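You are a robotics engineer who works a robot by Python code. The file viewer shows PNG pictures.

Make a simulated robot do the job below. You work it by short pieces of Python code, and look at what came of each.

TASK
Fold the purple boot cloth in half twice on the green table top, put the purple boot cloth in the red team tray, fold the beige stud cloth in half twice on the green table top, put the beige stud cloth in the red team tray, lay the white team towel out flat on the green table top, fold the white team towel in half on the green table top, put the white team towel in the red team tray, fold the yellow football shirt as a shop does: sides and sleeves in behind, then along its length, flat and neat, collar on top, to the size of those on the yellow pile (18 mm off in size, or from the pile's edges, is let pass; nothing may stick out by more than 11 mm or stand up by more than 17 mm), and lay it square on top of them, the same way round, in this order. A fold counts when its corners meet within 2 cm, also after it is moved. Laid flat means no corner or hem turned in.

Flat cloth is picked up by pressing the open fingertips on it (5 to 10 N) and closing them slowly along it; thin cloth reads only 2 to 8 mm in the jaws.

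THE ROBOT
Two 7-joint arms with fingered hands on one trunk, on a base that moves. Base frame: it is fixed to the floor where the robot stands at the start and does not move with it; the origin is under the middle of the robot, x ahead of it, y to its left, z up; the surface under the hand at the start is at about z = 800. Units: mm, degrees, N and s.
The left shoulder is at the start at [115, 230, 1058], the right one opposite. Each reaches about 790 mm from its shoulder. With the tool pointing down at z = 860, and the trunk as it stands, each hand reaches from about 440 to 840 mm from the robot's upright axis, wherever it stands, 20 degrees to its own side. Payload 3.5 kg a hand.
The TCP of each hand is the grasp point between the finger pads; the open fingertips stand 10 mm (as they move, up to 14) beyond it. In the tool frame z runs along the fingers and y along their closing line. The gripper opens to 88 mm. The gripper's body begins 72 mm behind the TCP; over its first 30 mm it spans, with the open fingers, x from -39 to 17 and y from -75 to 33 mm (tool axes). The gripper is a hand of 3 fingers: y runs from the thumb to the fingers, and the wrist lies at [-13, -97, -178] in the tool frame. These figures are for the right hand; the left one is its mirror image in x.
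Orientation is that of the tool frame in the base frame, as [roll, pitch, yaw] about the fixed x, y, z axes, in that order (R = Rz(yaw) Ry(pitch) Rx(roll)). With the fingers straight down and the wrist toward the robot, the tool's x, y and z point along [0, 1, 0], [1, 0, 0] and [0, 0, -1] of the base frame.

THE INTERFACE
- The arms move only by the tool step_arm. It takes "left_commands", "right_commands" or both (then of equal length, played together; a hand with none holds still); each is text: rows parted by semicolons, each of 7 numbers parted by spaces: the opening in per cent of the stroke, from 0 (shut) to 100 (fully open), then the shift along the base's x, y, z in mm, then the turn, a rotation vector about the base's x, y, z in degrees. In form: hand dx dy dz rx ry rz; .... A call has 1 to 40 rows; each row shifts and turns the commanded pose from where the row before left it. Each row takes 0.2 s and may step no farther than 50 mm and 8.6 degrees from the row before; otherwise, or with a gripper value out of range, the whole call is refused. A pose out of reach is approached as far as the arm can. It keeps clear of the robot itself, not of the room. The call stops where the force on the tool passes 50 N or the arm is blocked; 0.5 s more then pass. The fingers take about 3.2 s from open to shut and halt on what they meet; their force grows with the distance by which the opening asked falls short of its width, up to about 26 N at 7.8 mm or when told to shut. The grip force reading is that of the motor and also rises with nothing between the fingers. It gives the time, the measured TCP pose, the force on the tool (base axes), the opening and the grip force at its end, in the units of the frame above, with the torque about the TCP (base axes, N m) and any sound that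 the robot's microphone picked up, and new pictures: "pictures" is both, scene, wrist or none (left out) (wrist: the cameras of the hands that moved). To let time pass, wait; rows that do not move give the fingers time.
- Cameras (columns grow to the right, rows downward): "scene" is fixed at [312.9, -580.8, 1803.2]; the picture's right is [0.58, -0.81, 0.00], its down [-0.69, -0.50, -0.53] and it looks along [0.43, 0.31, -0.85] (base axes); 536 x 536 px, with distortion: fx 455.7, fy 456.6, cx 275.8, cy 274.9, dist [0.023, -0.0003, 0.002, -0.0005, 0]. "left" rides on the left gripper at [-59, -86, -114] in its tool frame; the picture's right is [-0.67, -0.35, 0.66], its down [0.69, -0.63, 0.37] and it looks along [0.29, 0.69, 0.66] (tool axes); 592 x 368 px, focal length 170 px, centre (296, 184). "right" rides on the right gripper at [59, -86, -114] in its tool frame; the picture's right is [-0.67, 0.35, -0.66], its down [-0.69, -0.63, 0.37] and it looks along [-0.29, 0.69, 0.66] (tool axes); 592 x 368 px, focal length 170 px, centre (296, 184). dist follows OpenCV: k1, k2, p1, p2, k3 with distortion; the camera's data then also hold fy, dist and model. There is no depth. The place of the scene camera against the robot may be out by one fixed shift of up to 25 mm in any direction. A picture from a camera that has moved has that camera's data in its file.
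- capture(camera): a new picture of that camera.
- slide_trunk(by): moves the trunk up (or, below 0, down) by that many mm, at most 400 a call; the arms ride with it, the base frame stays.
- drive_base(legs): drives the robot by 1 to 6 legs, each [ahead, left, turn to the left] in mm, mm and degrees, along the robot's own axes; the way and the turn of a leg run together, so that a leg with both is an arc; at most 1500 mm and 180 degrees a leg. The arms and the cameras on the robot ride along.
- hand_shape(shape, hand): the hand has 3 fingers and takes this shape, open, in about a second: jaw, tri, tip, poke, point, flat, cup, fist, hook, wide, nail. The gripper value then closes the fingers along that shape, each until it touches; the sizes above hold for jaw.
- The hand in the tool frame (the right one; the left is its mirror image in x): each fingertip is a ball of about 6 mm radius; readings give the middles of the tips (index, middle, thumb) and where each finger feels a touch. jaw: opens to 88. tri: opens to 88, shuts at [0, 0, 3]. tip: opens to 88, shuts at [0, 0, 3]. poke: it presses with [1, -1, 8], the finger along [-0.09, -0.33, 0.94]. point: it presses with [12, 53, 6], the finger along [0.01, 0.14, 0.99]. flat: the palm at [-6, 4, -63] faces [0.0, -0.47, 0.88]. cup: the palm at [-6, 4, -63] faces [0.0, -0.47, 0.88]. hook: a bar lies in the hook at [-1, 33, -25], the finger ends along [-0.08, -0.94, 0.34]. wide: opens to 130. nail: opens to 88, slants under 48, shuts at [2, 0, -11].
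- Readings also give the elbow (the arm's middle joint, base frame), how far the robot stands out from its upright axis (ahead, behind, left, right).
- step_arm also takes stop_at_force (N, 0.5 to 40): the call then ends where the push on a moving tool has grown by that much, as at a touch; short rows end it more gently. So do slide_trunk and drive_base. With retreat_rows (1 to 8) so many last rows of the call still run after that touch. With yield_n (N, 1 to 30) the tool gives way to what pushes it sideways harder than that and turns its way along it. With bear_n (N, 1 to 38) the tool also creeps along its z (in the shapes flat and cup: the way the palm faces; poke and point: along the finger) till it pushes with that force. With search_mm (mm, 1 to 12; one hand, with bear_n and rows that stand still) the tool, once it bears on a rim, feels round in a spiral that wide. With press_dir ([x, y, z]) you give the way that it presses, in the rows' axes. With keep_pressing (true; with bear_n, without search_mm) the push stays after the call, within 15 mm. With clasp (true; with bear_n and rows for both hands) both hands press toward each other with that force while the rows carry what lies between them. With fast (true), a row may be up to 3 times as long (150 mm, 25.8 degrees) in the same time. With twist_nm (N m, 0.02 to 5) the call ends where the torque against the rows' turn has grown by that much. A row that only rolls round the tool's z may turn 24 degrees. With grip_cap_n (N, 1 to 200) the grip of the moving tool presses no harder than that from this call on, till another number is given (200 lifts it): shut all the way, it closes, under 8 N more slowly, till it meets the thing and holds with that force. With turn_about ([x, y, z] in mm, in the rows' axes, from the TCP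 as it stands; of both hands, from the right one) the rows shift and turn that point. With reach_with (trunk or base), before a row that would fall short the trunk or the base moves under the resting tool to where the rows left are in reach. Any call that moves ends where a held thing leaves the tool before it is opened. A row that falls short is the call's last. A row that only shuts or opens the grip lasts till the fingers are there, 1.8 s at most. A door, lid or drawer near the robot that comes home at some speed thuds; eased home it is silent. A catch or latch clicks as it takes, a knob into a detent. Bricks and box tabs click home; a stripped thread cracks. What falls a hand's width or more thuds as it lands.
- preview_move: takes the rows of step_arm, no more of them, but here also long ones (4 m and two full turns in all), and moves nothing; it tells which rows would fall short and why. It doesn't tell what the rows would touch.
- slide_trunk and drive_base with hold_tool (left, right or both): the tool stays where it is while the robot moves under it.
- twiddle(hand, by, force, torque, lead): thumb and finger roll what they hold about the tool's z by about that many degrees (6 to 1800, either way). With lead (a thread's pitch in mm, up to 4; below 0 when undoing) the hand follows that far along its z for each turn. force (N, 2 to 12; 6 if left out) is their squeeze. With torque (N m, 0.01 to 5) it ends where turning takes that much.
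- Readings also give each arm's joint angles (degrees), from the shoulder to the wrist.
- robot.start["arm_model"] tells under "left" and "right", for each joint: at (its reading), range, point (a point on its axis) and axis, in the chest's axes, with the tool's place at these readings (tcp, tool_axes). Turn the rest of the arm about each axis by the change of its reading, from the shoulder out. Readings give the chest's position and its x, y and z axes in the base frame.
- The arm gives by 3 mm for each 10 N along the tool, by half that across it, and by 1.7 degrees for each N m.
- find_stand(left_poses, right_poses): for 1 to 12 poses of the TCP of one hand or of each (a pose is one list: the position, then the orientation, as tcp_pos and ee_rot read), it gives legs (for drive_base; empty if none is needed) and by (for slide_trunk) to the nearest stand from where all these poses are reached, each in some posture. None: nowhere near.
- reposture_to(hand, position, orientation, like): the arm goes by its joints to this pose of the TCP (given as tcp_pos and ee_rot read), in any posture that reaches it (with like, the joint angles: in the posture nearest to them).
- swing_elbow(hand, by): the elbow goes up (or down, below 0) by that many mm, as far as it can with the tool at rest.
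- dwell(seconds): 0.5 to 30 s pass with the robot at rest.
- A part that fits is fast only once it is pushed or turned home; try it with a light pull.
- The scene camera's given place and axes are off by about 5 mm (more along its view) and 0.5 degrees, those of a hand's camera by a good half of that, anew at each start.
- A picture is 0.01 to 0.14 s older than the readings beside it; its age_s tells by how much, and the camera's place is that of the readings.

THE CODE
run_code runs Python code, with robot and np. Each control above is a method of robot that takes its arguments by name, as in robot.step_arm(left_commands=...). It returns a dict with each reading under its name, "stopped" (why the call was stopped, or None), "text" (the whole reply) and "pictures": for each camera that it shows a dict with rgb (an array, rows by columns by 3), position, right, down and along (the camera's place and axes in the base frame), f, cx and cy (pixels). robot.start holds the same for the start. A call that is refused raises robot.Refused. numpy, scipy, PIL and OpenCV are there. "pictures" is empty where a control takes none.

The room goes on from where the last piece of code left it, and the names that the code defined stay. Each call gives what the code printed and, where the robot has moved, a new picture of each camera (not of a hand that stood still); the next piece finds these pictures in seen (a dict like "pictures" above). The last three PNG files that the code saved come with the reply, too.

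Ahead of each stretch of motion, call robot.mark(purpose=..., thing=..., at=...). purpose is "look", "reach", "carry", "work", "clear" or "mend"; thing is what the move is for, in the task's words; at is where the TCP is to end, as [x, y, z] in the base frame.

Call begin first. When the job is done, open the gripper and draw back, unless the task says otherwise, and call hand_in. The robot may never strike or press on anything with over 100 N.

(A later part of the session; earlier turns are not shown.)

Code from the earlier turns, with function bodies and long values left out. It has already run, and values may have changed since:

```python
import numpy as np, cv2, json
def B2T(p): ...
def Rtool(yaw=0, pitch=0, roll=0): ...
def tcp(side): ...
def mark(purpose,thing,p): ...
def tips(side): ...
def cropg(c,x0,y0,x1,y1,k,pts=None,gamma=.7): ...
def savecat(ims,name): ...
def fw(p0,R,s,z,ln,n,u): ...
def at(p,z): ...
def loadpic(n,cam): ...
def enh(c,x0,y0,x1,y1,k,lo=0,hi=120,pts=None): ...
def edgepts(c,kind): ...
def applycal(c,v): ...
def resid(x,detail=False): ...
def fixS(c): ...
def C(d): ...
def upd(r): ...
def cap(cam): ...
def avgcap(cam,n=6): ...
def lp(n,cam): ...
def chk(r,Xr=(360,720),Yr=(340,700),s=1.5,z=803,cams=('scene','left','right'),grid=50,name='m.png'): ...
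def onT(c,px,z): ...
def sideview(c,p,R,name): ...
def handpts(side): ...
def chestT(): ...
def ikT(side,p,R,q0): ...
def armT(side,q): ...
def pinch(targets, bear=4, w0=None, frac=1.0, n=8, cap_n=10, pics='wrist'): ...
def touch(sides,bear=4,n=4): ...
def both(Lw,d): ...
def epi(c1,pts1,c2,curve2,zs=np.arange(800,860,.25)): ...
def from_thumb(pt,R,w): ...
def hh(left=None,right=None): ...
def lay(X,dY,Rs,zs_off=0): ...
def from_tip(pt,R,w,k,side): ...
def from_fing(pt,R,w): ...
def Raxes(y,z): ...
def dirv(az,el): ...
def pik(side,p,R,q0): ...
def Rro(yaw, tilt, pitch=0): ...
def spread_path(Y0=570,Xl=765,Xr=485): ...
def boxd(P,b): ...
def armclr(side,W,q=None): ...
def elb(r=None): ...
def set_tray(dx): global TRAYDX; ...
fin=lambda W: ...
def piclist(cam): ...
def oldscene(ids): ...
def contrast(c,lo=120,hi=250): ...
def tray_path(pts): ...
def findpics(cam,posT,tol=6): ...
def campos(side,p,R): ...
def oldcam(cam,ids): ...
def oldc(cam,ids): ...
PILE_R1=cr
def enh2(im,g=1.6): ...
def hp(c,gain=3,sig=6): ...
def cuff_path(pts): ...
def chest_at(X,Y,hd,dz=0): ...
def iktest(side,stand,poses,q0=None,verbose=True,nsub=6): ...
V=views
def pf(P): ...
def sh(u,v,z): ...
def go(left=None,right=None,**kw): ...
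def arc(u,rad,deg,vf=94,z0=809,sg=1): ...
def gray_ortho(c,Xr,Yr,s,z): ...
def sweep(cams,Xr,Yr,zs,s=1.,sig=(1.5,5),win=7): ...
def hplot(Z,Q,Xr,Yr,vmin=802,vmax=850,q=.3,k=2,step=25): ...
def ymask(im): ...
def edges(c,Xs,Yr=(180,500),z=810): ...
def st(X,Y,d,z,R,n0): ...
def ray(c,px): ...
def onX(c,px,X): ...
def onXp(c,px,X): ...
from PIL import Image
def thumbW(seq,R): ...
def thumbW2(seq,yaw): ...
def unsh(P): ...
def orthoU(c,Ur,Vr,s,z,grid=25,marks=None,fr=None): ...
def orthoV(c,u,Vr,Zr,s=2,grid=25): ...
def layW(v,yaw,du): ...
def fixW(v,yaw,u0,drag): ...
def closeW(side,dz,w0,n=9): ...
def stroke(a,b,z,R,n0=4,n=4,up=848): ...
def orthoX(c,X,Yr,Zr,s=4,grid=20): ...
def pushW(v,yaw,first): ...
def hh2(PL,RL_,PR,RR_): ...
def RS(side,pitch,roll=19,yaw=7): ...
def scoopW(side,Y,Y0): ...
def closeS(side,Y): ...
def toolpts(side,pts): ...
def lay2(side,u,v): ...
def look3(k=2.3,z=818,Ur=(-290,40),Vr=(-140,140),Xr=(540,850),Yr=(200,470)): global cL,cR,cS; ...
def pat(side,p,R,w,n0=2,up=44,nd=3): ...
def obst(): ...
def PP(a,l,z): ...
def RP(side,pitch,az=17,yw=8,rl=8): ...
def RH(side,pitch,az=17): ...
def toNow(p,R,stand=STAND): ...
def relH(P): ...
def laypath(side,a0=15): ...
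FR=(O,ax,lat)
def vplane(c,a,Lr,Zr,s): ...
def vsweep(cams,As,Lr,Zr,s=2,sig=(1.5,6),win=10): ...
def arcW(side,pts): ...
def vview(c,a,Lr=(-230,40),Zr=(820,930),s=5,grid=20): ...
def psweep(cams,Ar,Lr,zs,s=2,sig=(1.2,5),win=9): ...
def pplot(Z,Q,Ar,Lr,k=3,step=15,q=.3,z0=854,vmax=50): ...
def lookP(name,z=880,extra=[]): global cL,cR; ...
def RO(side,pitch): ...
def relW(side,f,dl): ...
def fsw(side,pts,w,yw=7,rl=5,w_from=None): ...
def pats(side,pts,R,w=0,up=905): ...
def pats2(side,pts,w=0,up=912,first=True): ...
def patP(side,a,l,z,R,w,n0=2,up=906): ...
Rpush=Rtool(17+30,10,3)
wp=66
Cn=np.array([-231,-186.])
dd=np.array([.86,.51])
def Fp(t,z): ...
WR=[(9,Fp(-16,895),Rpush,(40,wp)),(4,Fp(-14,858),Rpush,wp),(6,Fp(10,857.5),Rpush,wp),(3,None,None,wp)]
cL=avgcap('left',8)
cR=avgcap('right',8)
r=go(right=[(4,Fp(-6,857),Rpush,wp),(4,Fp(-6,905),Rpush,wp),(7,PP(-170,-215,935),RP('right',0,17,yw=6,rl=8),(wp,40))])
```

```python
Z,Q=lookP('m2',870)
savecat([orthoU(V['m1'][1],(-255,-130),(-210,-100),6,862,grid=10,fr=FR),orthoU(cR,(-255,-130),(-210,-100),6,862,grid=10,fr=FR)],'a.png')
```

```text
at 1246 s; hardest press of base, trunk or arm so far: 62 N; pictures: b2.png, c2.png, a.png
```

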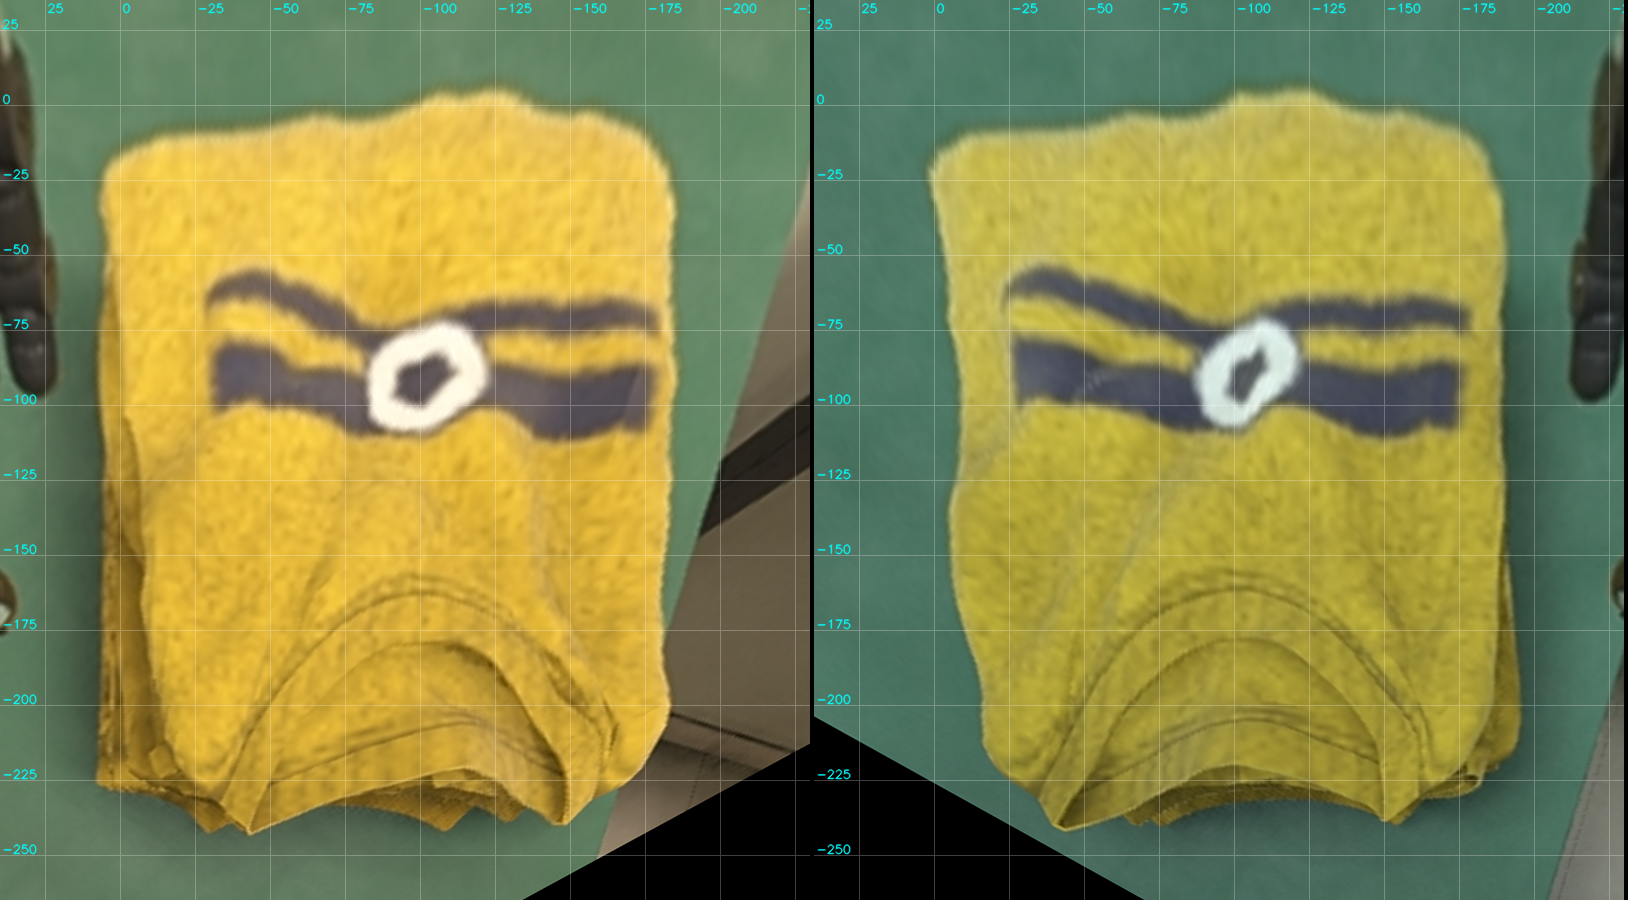

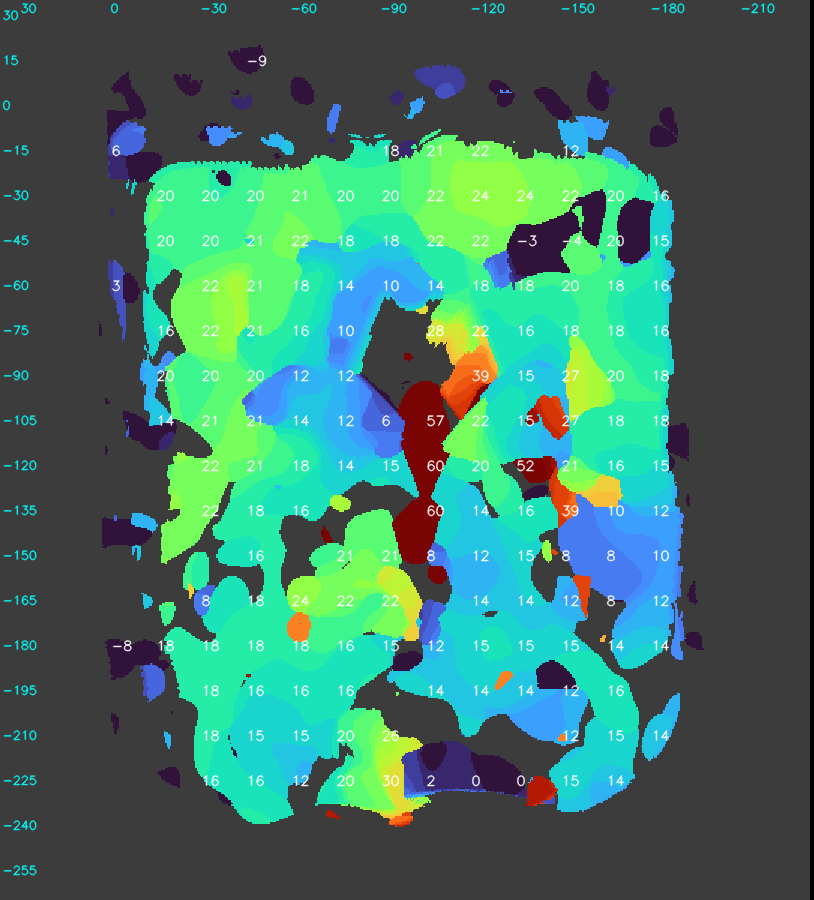

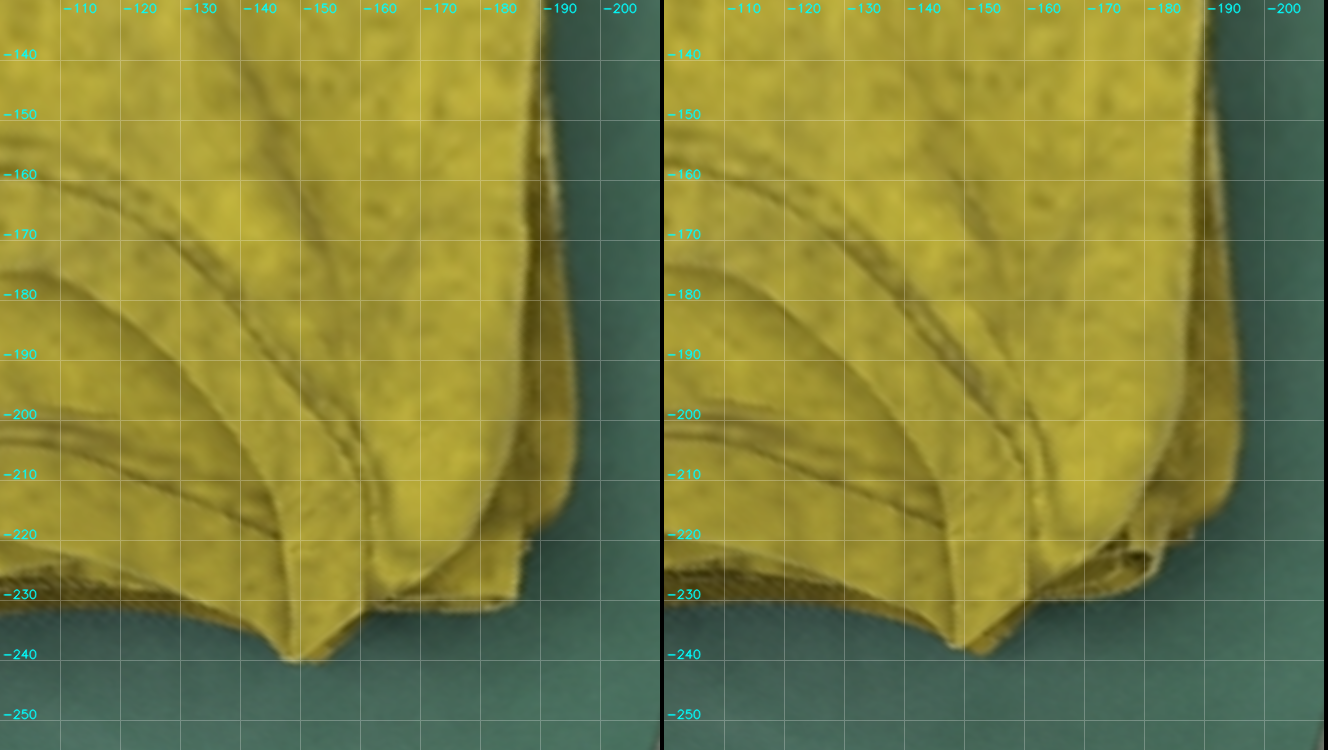

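```python
Rc=RP('right',-3,17,yw=6,rl=2)
def Fc(a,l,z): return from_fing(PP(a,l,z),Rc,40)
WR=[(10,Fc(-214,-100,905),Rc,40),(4,Fc(-215,-100,858.5),Rc,40),(4,None,None,40)]
print(hh(None,WR),armclr('right',WR))
mark('work','yellow football shirt',WR[1][1])
r=go(right=WR); print(r['right_mean force'],[(pf(t),round(t[2],1)) for t in tips('right')])
mark('clear','yellow football shirt',PP(-262,-140,925))
r=go(right=[(4,Fc(-215,-100,900),Rc,40),(5,PP(-262,-140,925),RP('right',8,17,yw=6,rl=4),(40,60))])
```

```text
hand-hand (37.3, 9)
37.3 ((97, 'table', 13), array([ 369., -623.,  947.]), array([  47.,   12.,  -36.,   95.,   51., -104.,   68.]), 0.8)
right forearm clr (97, 'table', 13) elbow [ 369. -623.  947.] ikerr 0.8
right clearance (75.2, 'table5')
right 18 rows, max step [19.7  0.6]
t 1249.4 stopped None base [  78.4 -398.9    5. ] chest z 1164.2
  right [ 587.3 -342.4  863. ] ypr [22.7 -2.8  2.6] w 39.8 gf 0.1 F [ 0.6 -1.3  2.6] q [48, 14, -38, 96, 52, -103, 70]
  >> ["right joints allow a turn about the tool's z of: [50.0, -120.0]", 'hardest press of base, trunk or arm so far: 62 N', 'stops so far: 1']
   elbows [[310.0, -52.0, 954.0], [373.0, -630.0, 951.0]]
[-0.5, -1.56, 2.71] [((-216.1, -94.3), np.float64(859.3)), ((-214.9, -109.0), np.float64(857.4)), ((-267.3, -104.9), np.float64(862.4))]
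right forearm clr (97, 'table', 8) elbow [ 362. -675.  946.] ikerr 0.7
right clearance (80.5, 'table5')
right 9 rows, max step [13.9  2.2]
t 1251.5 stopped None base [  78.4 -398.9    5. ] chest z 1164.2
  right [ 577.8 -385.   925.6] ypr [23.3  7.7  2.7] w 57.7 gf 0.0 F [ 1.7 -0.2  1.3] q [43, 21, -33, 114, 52, -107, 71]
  >> ["right joints allow a turn about the tool's z of: [60.0, -240.0]", 'hardest press of base, trunk or arm so far: 62 N', 'stops so far: 1']
   elbows [[310.0, -52.0, 954.0], [362.0, -674.0, 945.0]]
at 1251 s; hardest press of base, trunk or arm so far: 62 N; pictures: scene, right
```

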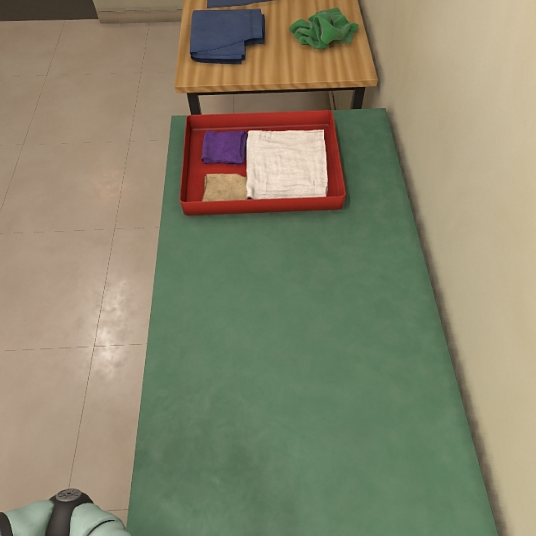

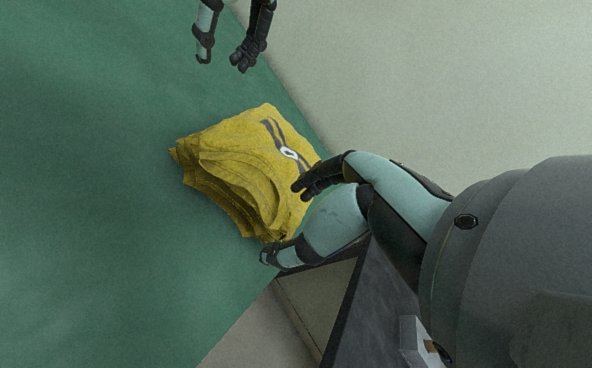

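```python
Z,Q=lookP('m3',870)
Image.fromarray(np.concatenate([vview(cR,-225,Zr=(800,930))],0)).save('a.png')
print(pf(B2T(cR['position'])),cR['position'][2])
```

```text
(-365.5, -100.6) 1029.5672936683106
at 1251 s; hardest press of base, trunk or arm so far: 62 N; pictures: b2.png, c2.png, a.png
```

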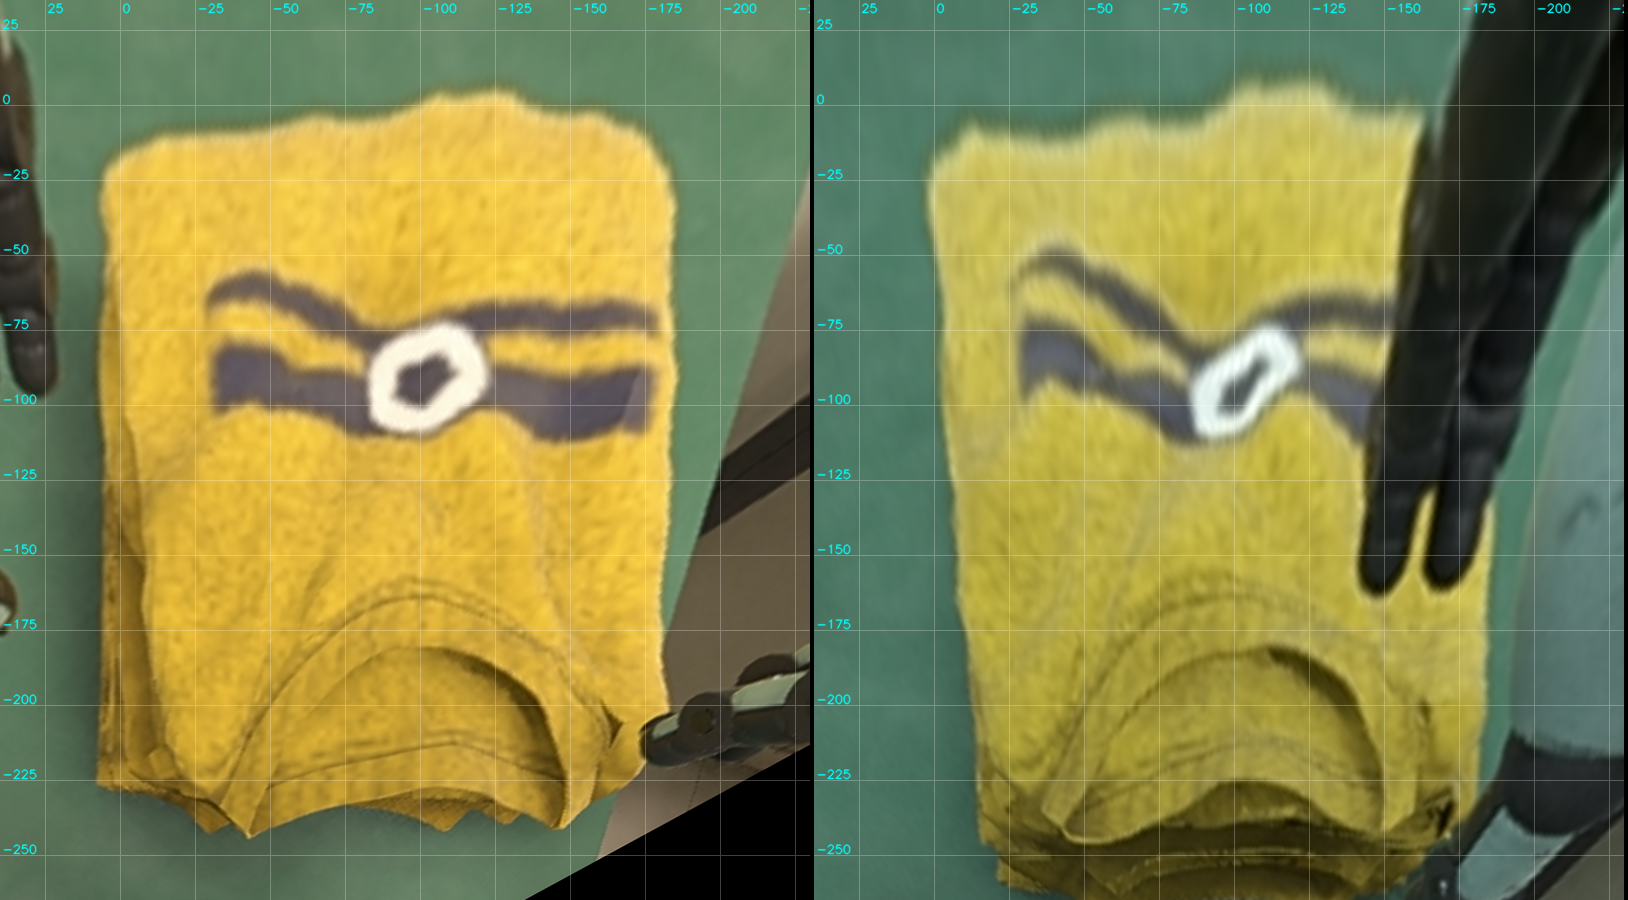

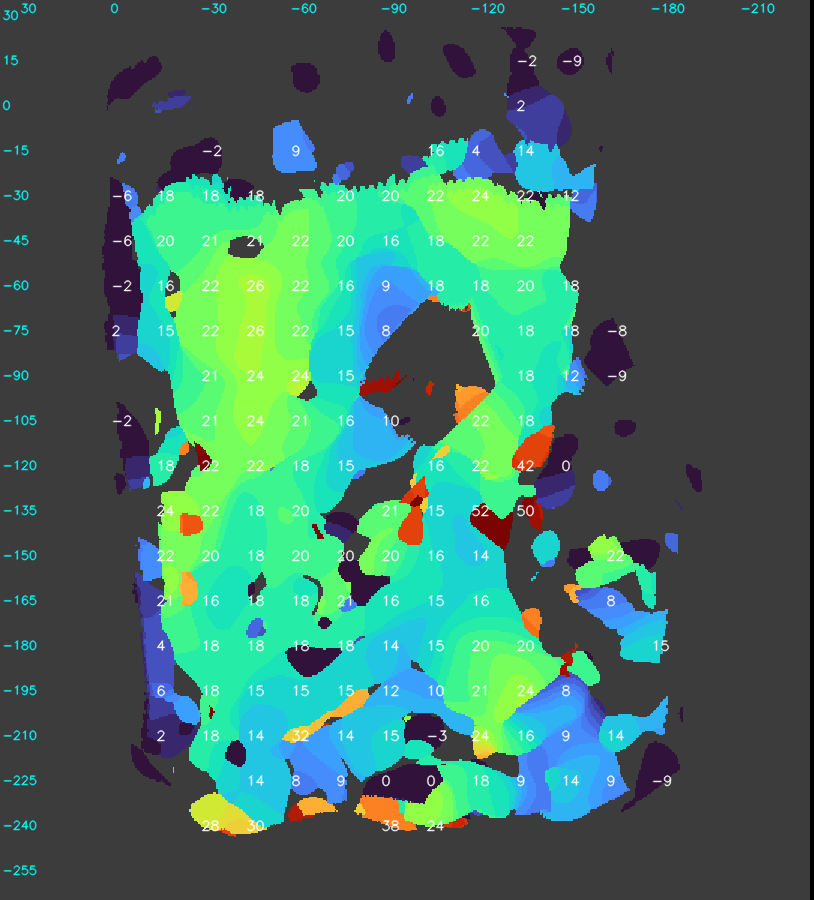

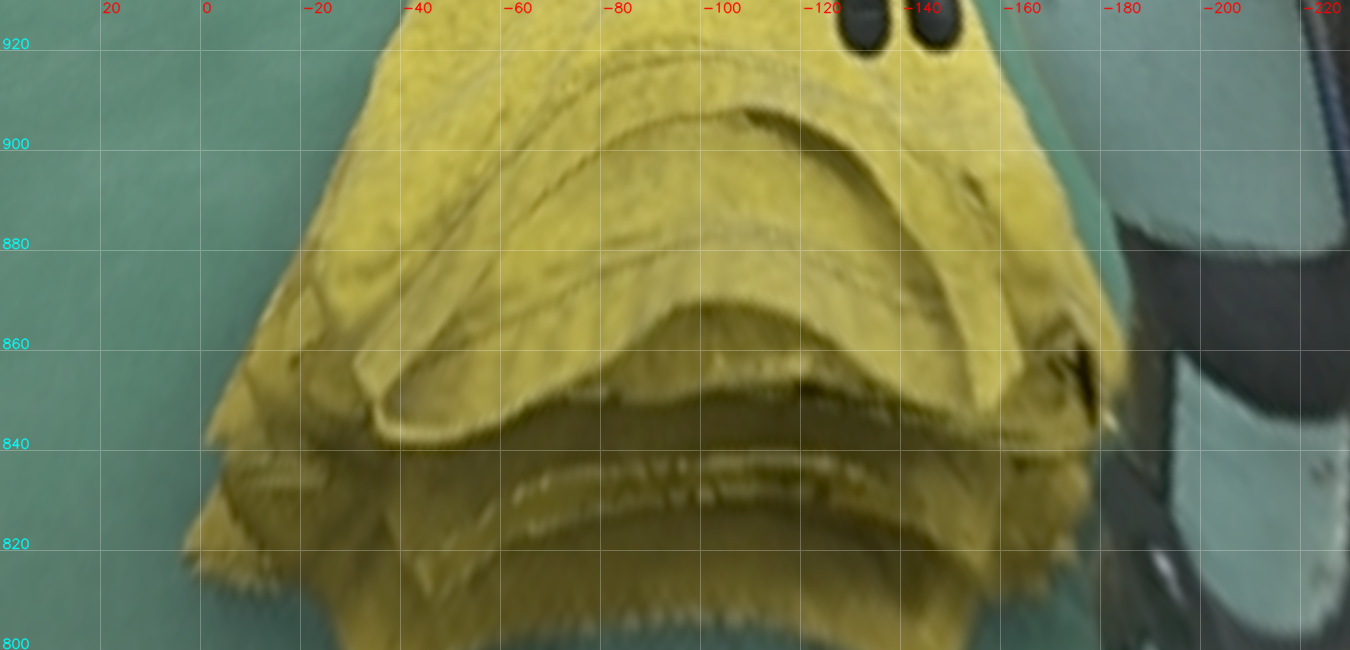

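```python
cL=avgcap('left',16); cS=avgcap('scene',8)
def gam(im,g=.8): return (255*(im/255.)**g).astype(np.uint8)
savecat([orthoU(cL,(-250,20),(-50,25),4,860,grid=10,fr=FR),orthoU(cL,(-250,20),(-50,25),4,860,grid=0,fr=FR),orthoU(PILE_R1,(-250,20),(-50,25),4,852,grid=10,fr=FR),orthoU(V['m2'][1],(-250,20),(-215,-140),4,862,grid=10,fr=FR)],'b2.png')
savecat([cropg(cL,280,130,420,280,6,gamma=.8),cropg(cS,170,100,360,225,5,gamma=1.)],'c2.png')
```

```text
at 1251 s; hardest press of base, trunk or arm so far: 62 N; pictures: b2.png, c2.png
```

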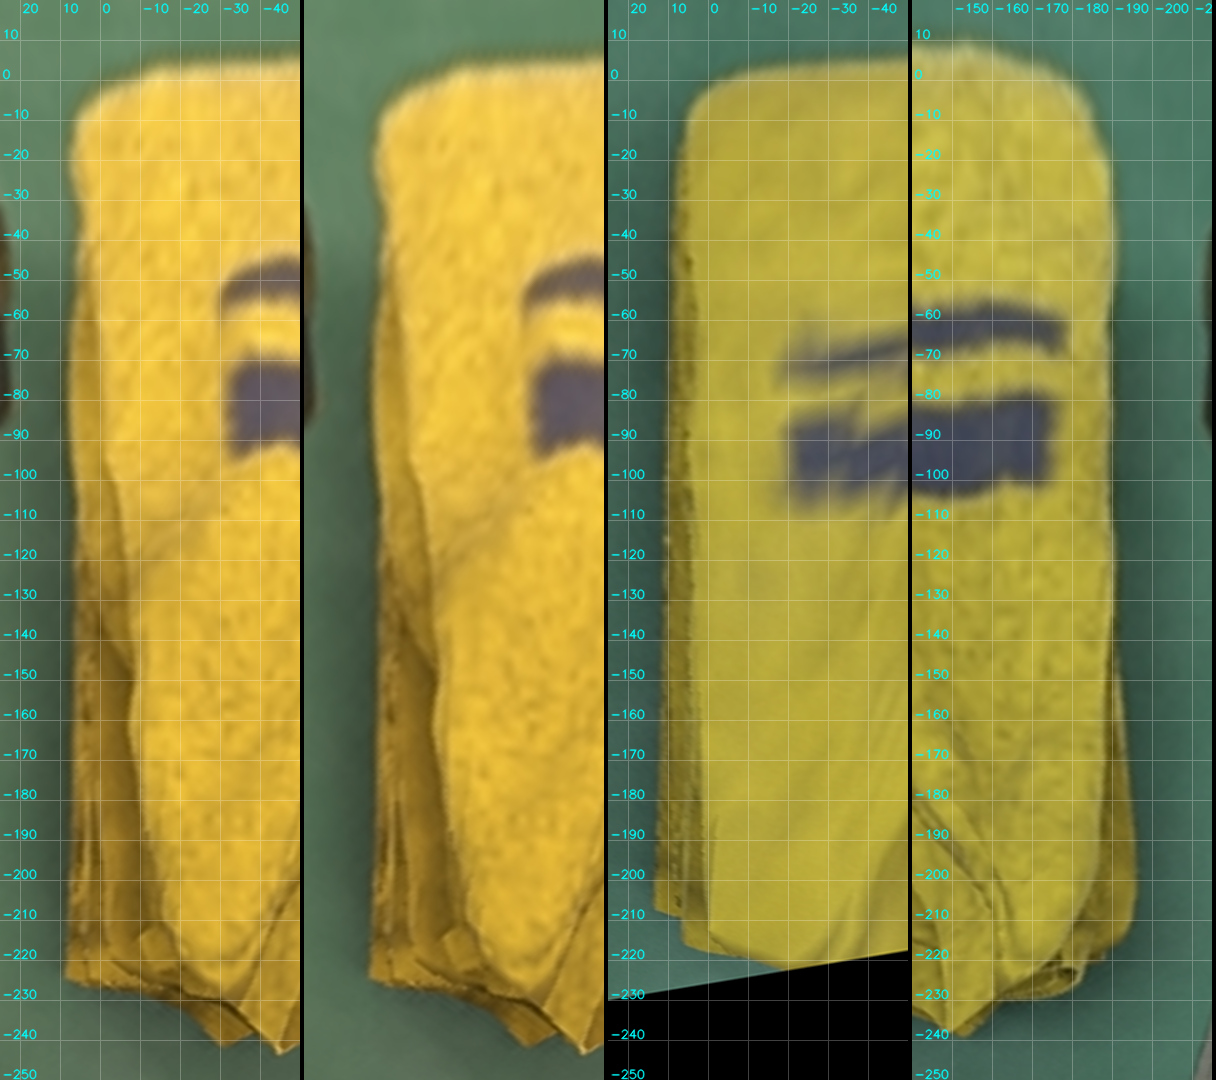

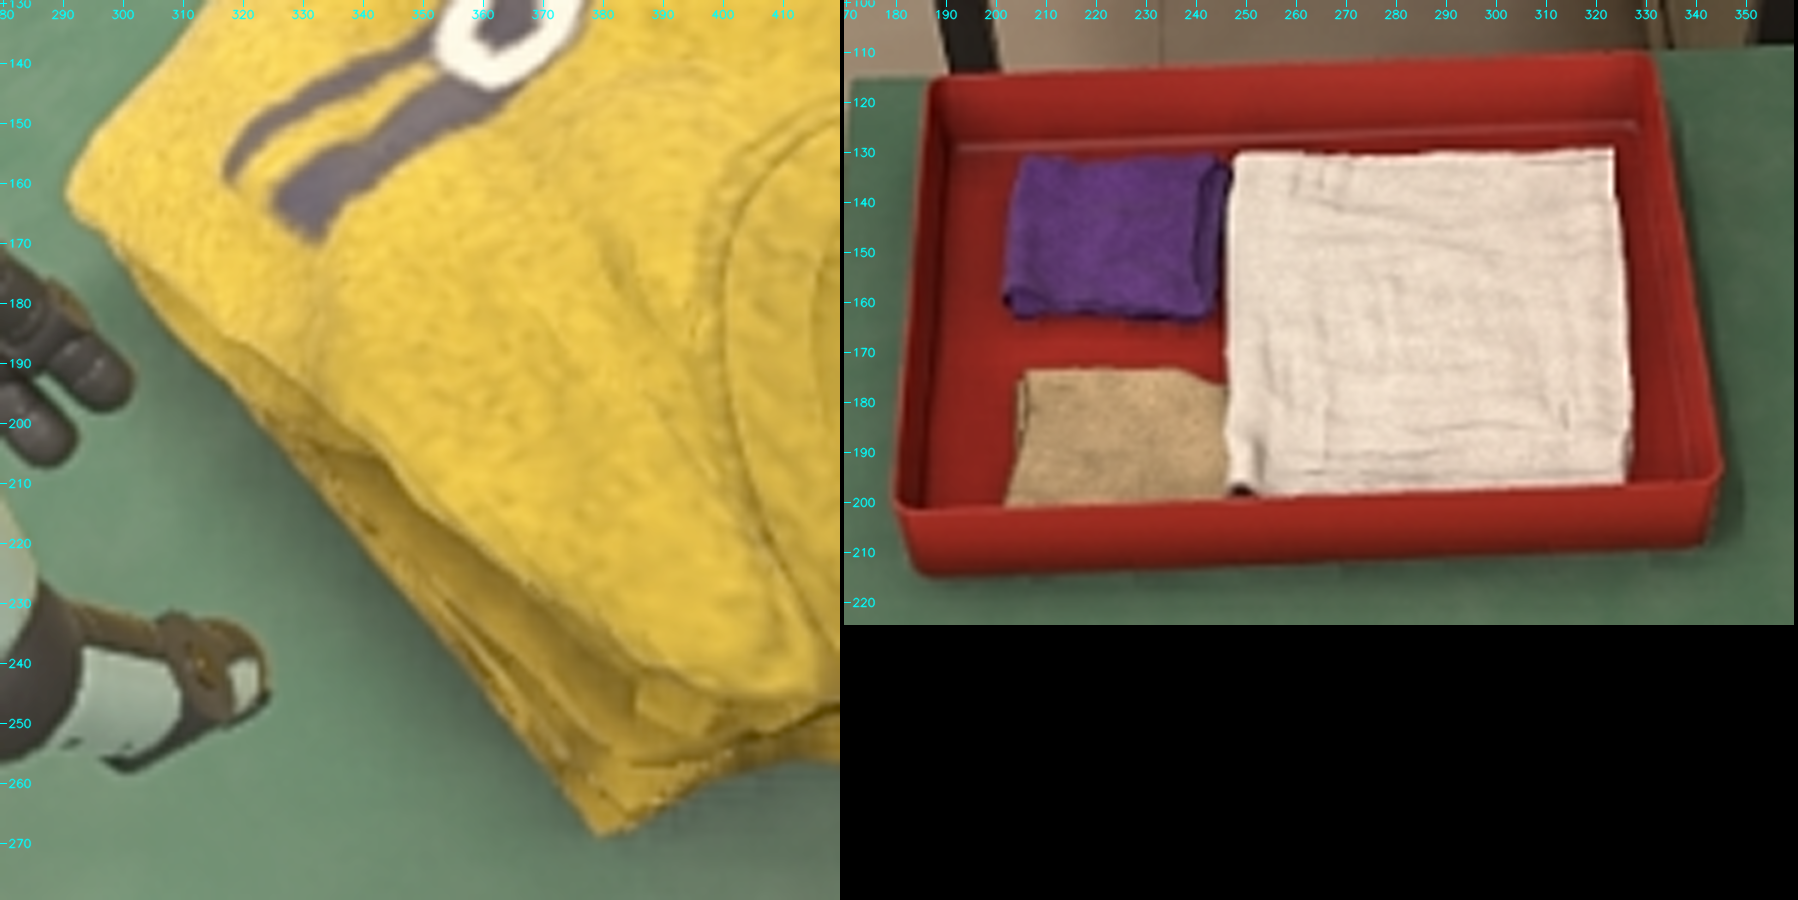

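```python
RLt=Rtool(17+10,0,-6); RLc=Rtool(17-5,12,-3)
def FL(a,l,z): return PP(a,l,z)-RLc@np.array([-5,40/2+6.3,2.6])
WL=[(6,PP(-92,27,905),RLt,40),(4,PP(-90,24,864.5),RLt,40),(4,PP(-90,6.5,864.5),RLt,40),(2,None,None,40),(3,PP(-94,28,868),RLt,40),
    (8,FL(-230,12,866),RLc,40),(2,FL(-228,3,858),RLc,40),(4,FL(-217.5,-12,857.5),RLc,40),(2,None,None,40),(4,FL(-232,6,864),RLc,40)]
Rp2=Rtool(17+30,28,3); wp2=56
def Fp2(t,z): q=Cn+t*dd; return from_fing(PP(q[0],q[1],z),Rp2,wp2)-Rp2@np.array([-2,0,0])
WR=[(9,Fp2(-16,890),Rp2,(60,wp2)),(4,Fp2(-10,855),Rp2,wp2),(7,Fp2(16,854.5),Rp2,wp2),(3,None,None,wp2),(5,Fp2(-12,857),Rp2,wp2),(11,PP(-330,-215,930),RP('right',10,17,yw=8,rl=6),wp2)]
print(hh(WL,WR),armclr('left',WL),armclr('right',WR))
for w in WL:
    if w[1] is not None: print([(pf(w[1]+w[2]@np.array(q)),round((w[1]+w[2]@np.array(q))[2],1)) for q in ([-5,26.3,2.6],[9,26.3,3.2],[0,-26,2.8])])
th=WR[2][1]+Rp2@np.array([0,-(wp2/2+6),2.8]); print(pf(th),th[2])
```

```text
hand-hand (108.6, 0)
108.6 ((105, 'table', 32), array([229., -44., 904.]), array([  27.,   25.,  -36.,  121.,   28., -107.,   89.]), 1.0) ((95, 'table', 1), array([ 312., -777.,  951.]), array([ 31.,  39., -26., 131.,  59., -98.,  67.]), 0.9)
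[((-65.2, 26.4), np.float64(902.9)), ((-67.6, 40.1), np.float64(900.9)), ((-117.6, 22.2), np.float64(902.2))]
[((-63.2, 23.4), np.float64(862.4)), ((-65.6, 37.1), np.float64(860.4)), ((-115.6, 19.2), np.float64(861.7))]
[((-63.2, 5.9), np.float64(862.4)), ((-65.6, 19.6), np.float64(860.4)), ((-115.6, 1.7), np.float64(861.7))]
[((-67.2, 27.4), np.float64(865.9)), ((-69.6, 41.1), np.float64(863.9)), ((-119.6, 23.2), np.float64(865.2))]
[((-230.0, 12.0), np.float64(866.0)), ((-228.5, 25.9), np.float64(864.7)), ((-280.4, 21.4), np.float64(854.7))]
[((-228.0, 3.0), np.float64(858.0)), ((-226.5, 16.9), np.float64(856.7)), ((-278.4, 12.4), np.float64(846.7))]
[((-217.5, -12.0), np.float64(857.5)), ((-216.0, 1.9), np.float64(856.2)), ((-267.9, -2.6), np.float64(846.2))]
[((-232.0, 6.0), np.float64(864.0)), ((-230.5, 19.9), np.float64(862.7)), ((-282.4, 15.4), np.float64(852.7))]
(-270.7, -206.4) 822.8802070924409
at 1251 s; hardest press of base, trunk or arm so far: 62 N; pictures: none, as the robot has not moved
```

```python
WR[2]=(7,Fp2(16,855),Rp2,wp2)
mark('work','yellow football shirt',WL[7][1])
r=go(left=WL,right=WR)
```

```text
left forearm clr (105, 'table', 32) elbow [229. -44. 904.] ikerr 1.0
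right forearm clr (95, 'table', 1) elbow [ 312. -777.  951.] ikerr 0.9
left clearance (74.7, 'table5')
right clearance (50.3, 'table4')
left 39 rows, max step [28.4  2.7]
right 39 rows, max step [13.5  3.5]
t 1259.6 stopped None base [  78.4 -398.9    5. ] chest z 1164.7
  left [ 538.  -236.7  860.8] ypr [12.2 12.3 -2.9] w 39.4 gf 0.0 F [-0.1  1.   0.1] q [26, 24, -35, 121, 28, -108, 89]
  right [ 536.  -476.3  929.7] ypr [24.9 10.3  4.8] w 55.4 gf 0.0 F [ 1.  -1.4 -0.2] q [31, 39, -27, 131, 58, -98, 68]
  >> ["left joints allow a turn about the tool's z of: [320.0, -50.0]", "right joints allow a turn about the tool's z of: [70.0, -300.0]", 'hardest press of base, trunk or arm so far: 62 N', 'stops so far: 1']
   elbows [[225.0, -46.0, 903.0], [313.0, -779.0, 952.0]]
at 1260 s; hardest press of base, trunk or arm so far: 62 N; pictures: scene, right, left
```

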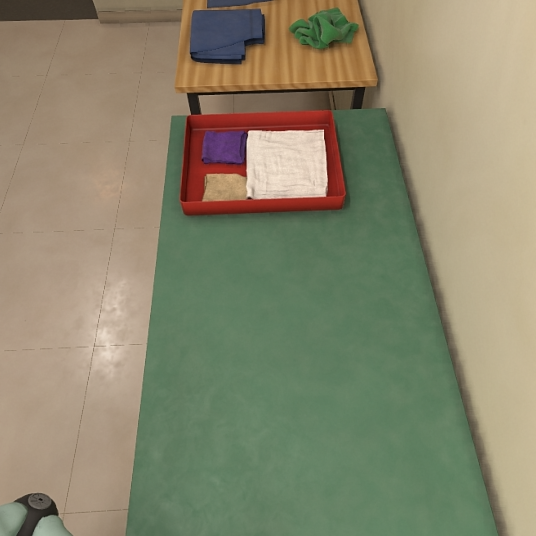

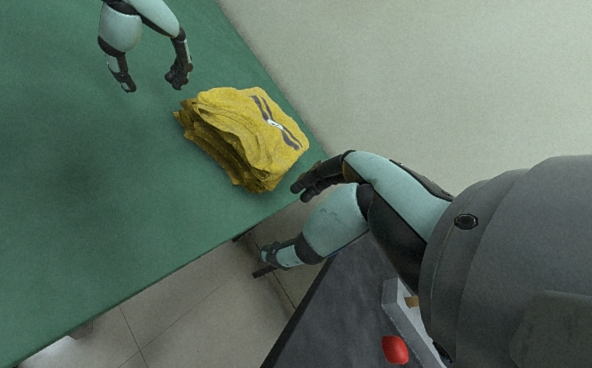

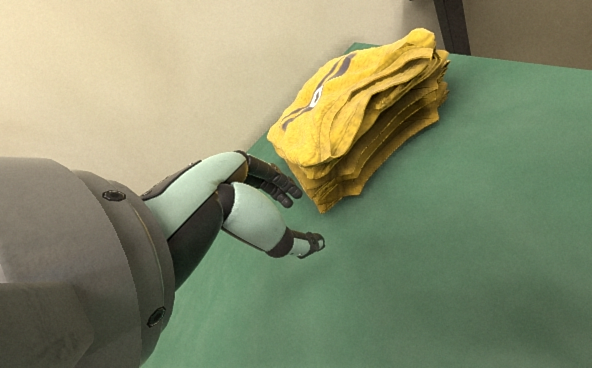

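```python
cLlow=avgcap('left',8); cRlow=avgcap('right',8)
mark('look','yellow football shirt',PP(-170,25,935))
r=go(left=[(3,tcp('left')[0]+[-2,3,35],None,40),(7,PP(-170,25,935),RP('left',0,17,yw=6,rl=8),40)],right=[(10,PP(-170,-215,935),RP('right',0,17,yw=6,rl=8),(56,40))])
```

```text
left forearm clr (106, 'table', 6) elbow [309. -63. 949.] ikerr 0.9
right forearm clr (115, 'table', 0) elbow [ 414. -684. 1013.] ikerr 0.9
left clearance (88.4, 'table4')
right clearance (148.5, 'table5')
left 10 rows, max step [19.8  1.9]
right 10 rows, max step [23.6  1.1]
t 1261.9 stopped None base [  78.4 -398.9    5. ] chest z 1164.5
  left [ 618.6 -199.7  935.3] ypr [10.9 -0.  -8.3] w 39.4 gf 0.1 F [0.9 0.3 0.9] q [43, 22, -15, 106, 58, -118, 80]
  right [ 688.  -428.5  934.6] ypr [23.1 -0.5  8.3] w 40.2 gf 0.0 F [-0.2 -0.6  1.5] q [57, 28, -29, 85, 69, -92, 54]
  >> ["left joints allow a turn about the tool's z of: [170.0, -70.0]", "right joints allow a turn about the tool's z of: [110.0, -80.0]", 'hardest press of base, trunk or arm so far: 62 N', 'stops so far: 1']
   elbows [[308.0, -61.0, 949.0], [415.0, -686.0, 1014.0]]
at 1262 s; hardest press of base, trunk or arm so far: 62 N; pictures: scene, right, left
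```

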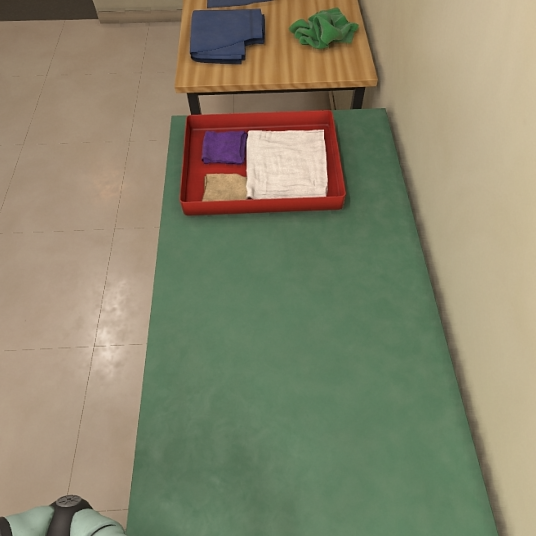

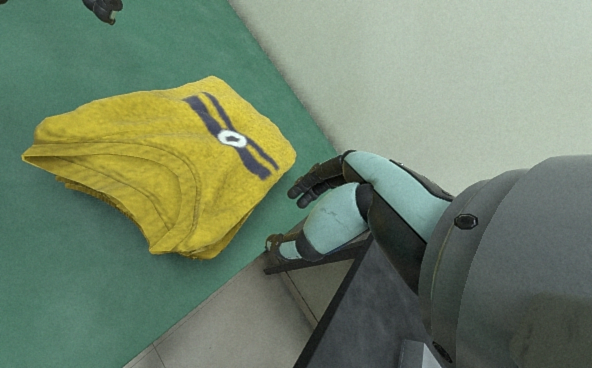

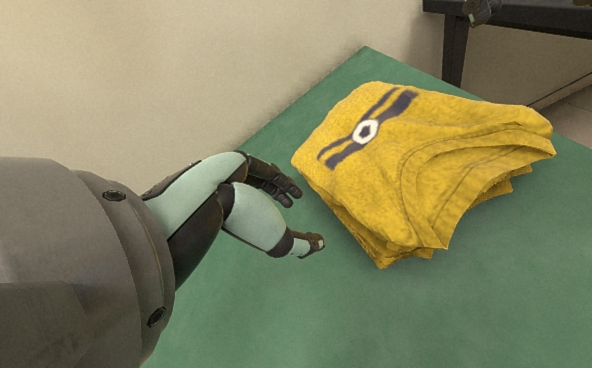

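```python
Z,Q=lookP('m4',868,extra=[cLlow,cRlow])
savecat([orthoU(cL,(-250,20),(-50,25),4,862,grid=10,fr=FR),orthoU(cR,(-250,20),(-215,-140),4,862,grid=10,fr=FR),cropg(cLlow,255,15,465,225,5,gamma=.9)],'a.png')
```

```text
at 1262 s; hardest press of base, trunk or arm so far: 62 N; pictures: b2.png, c2.png, a.png
```

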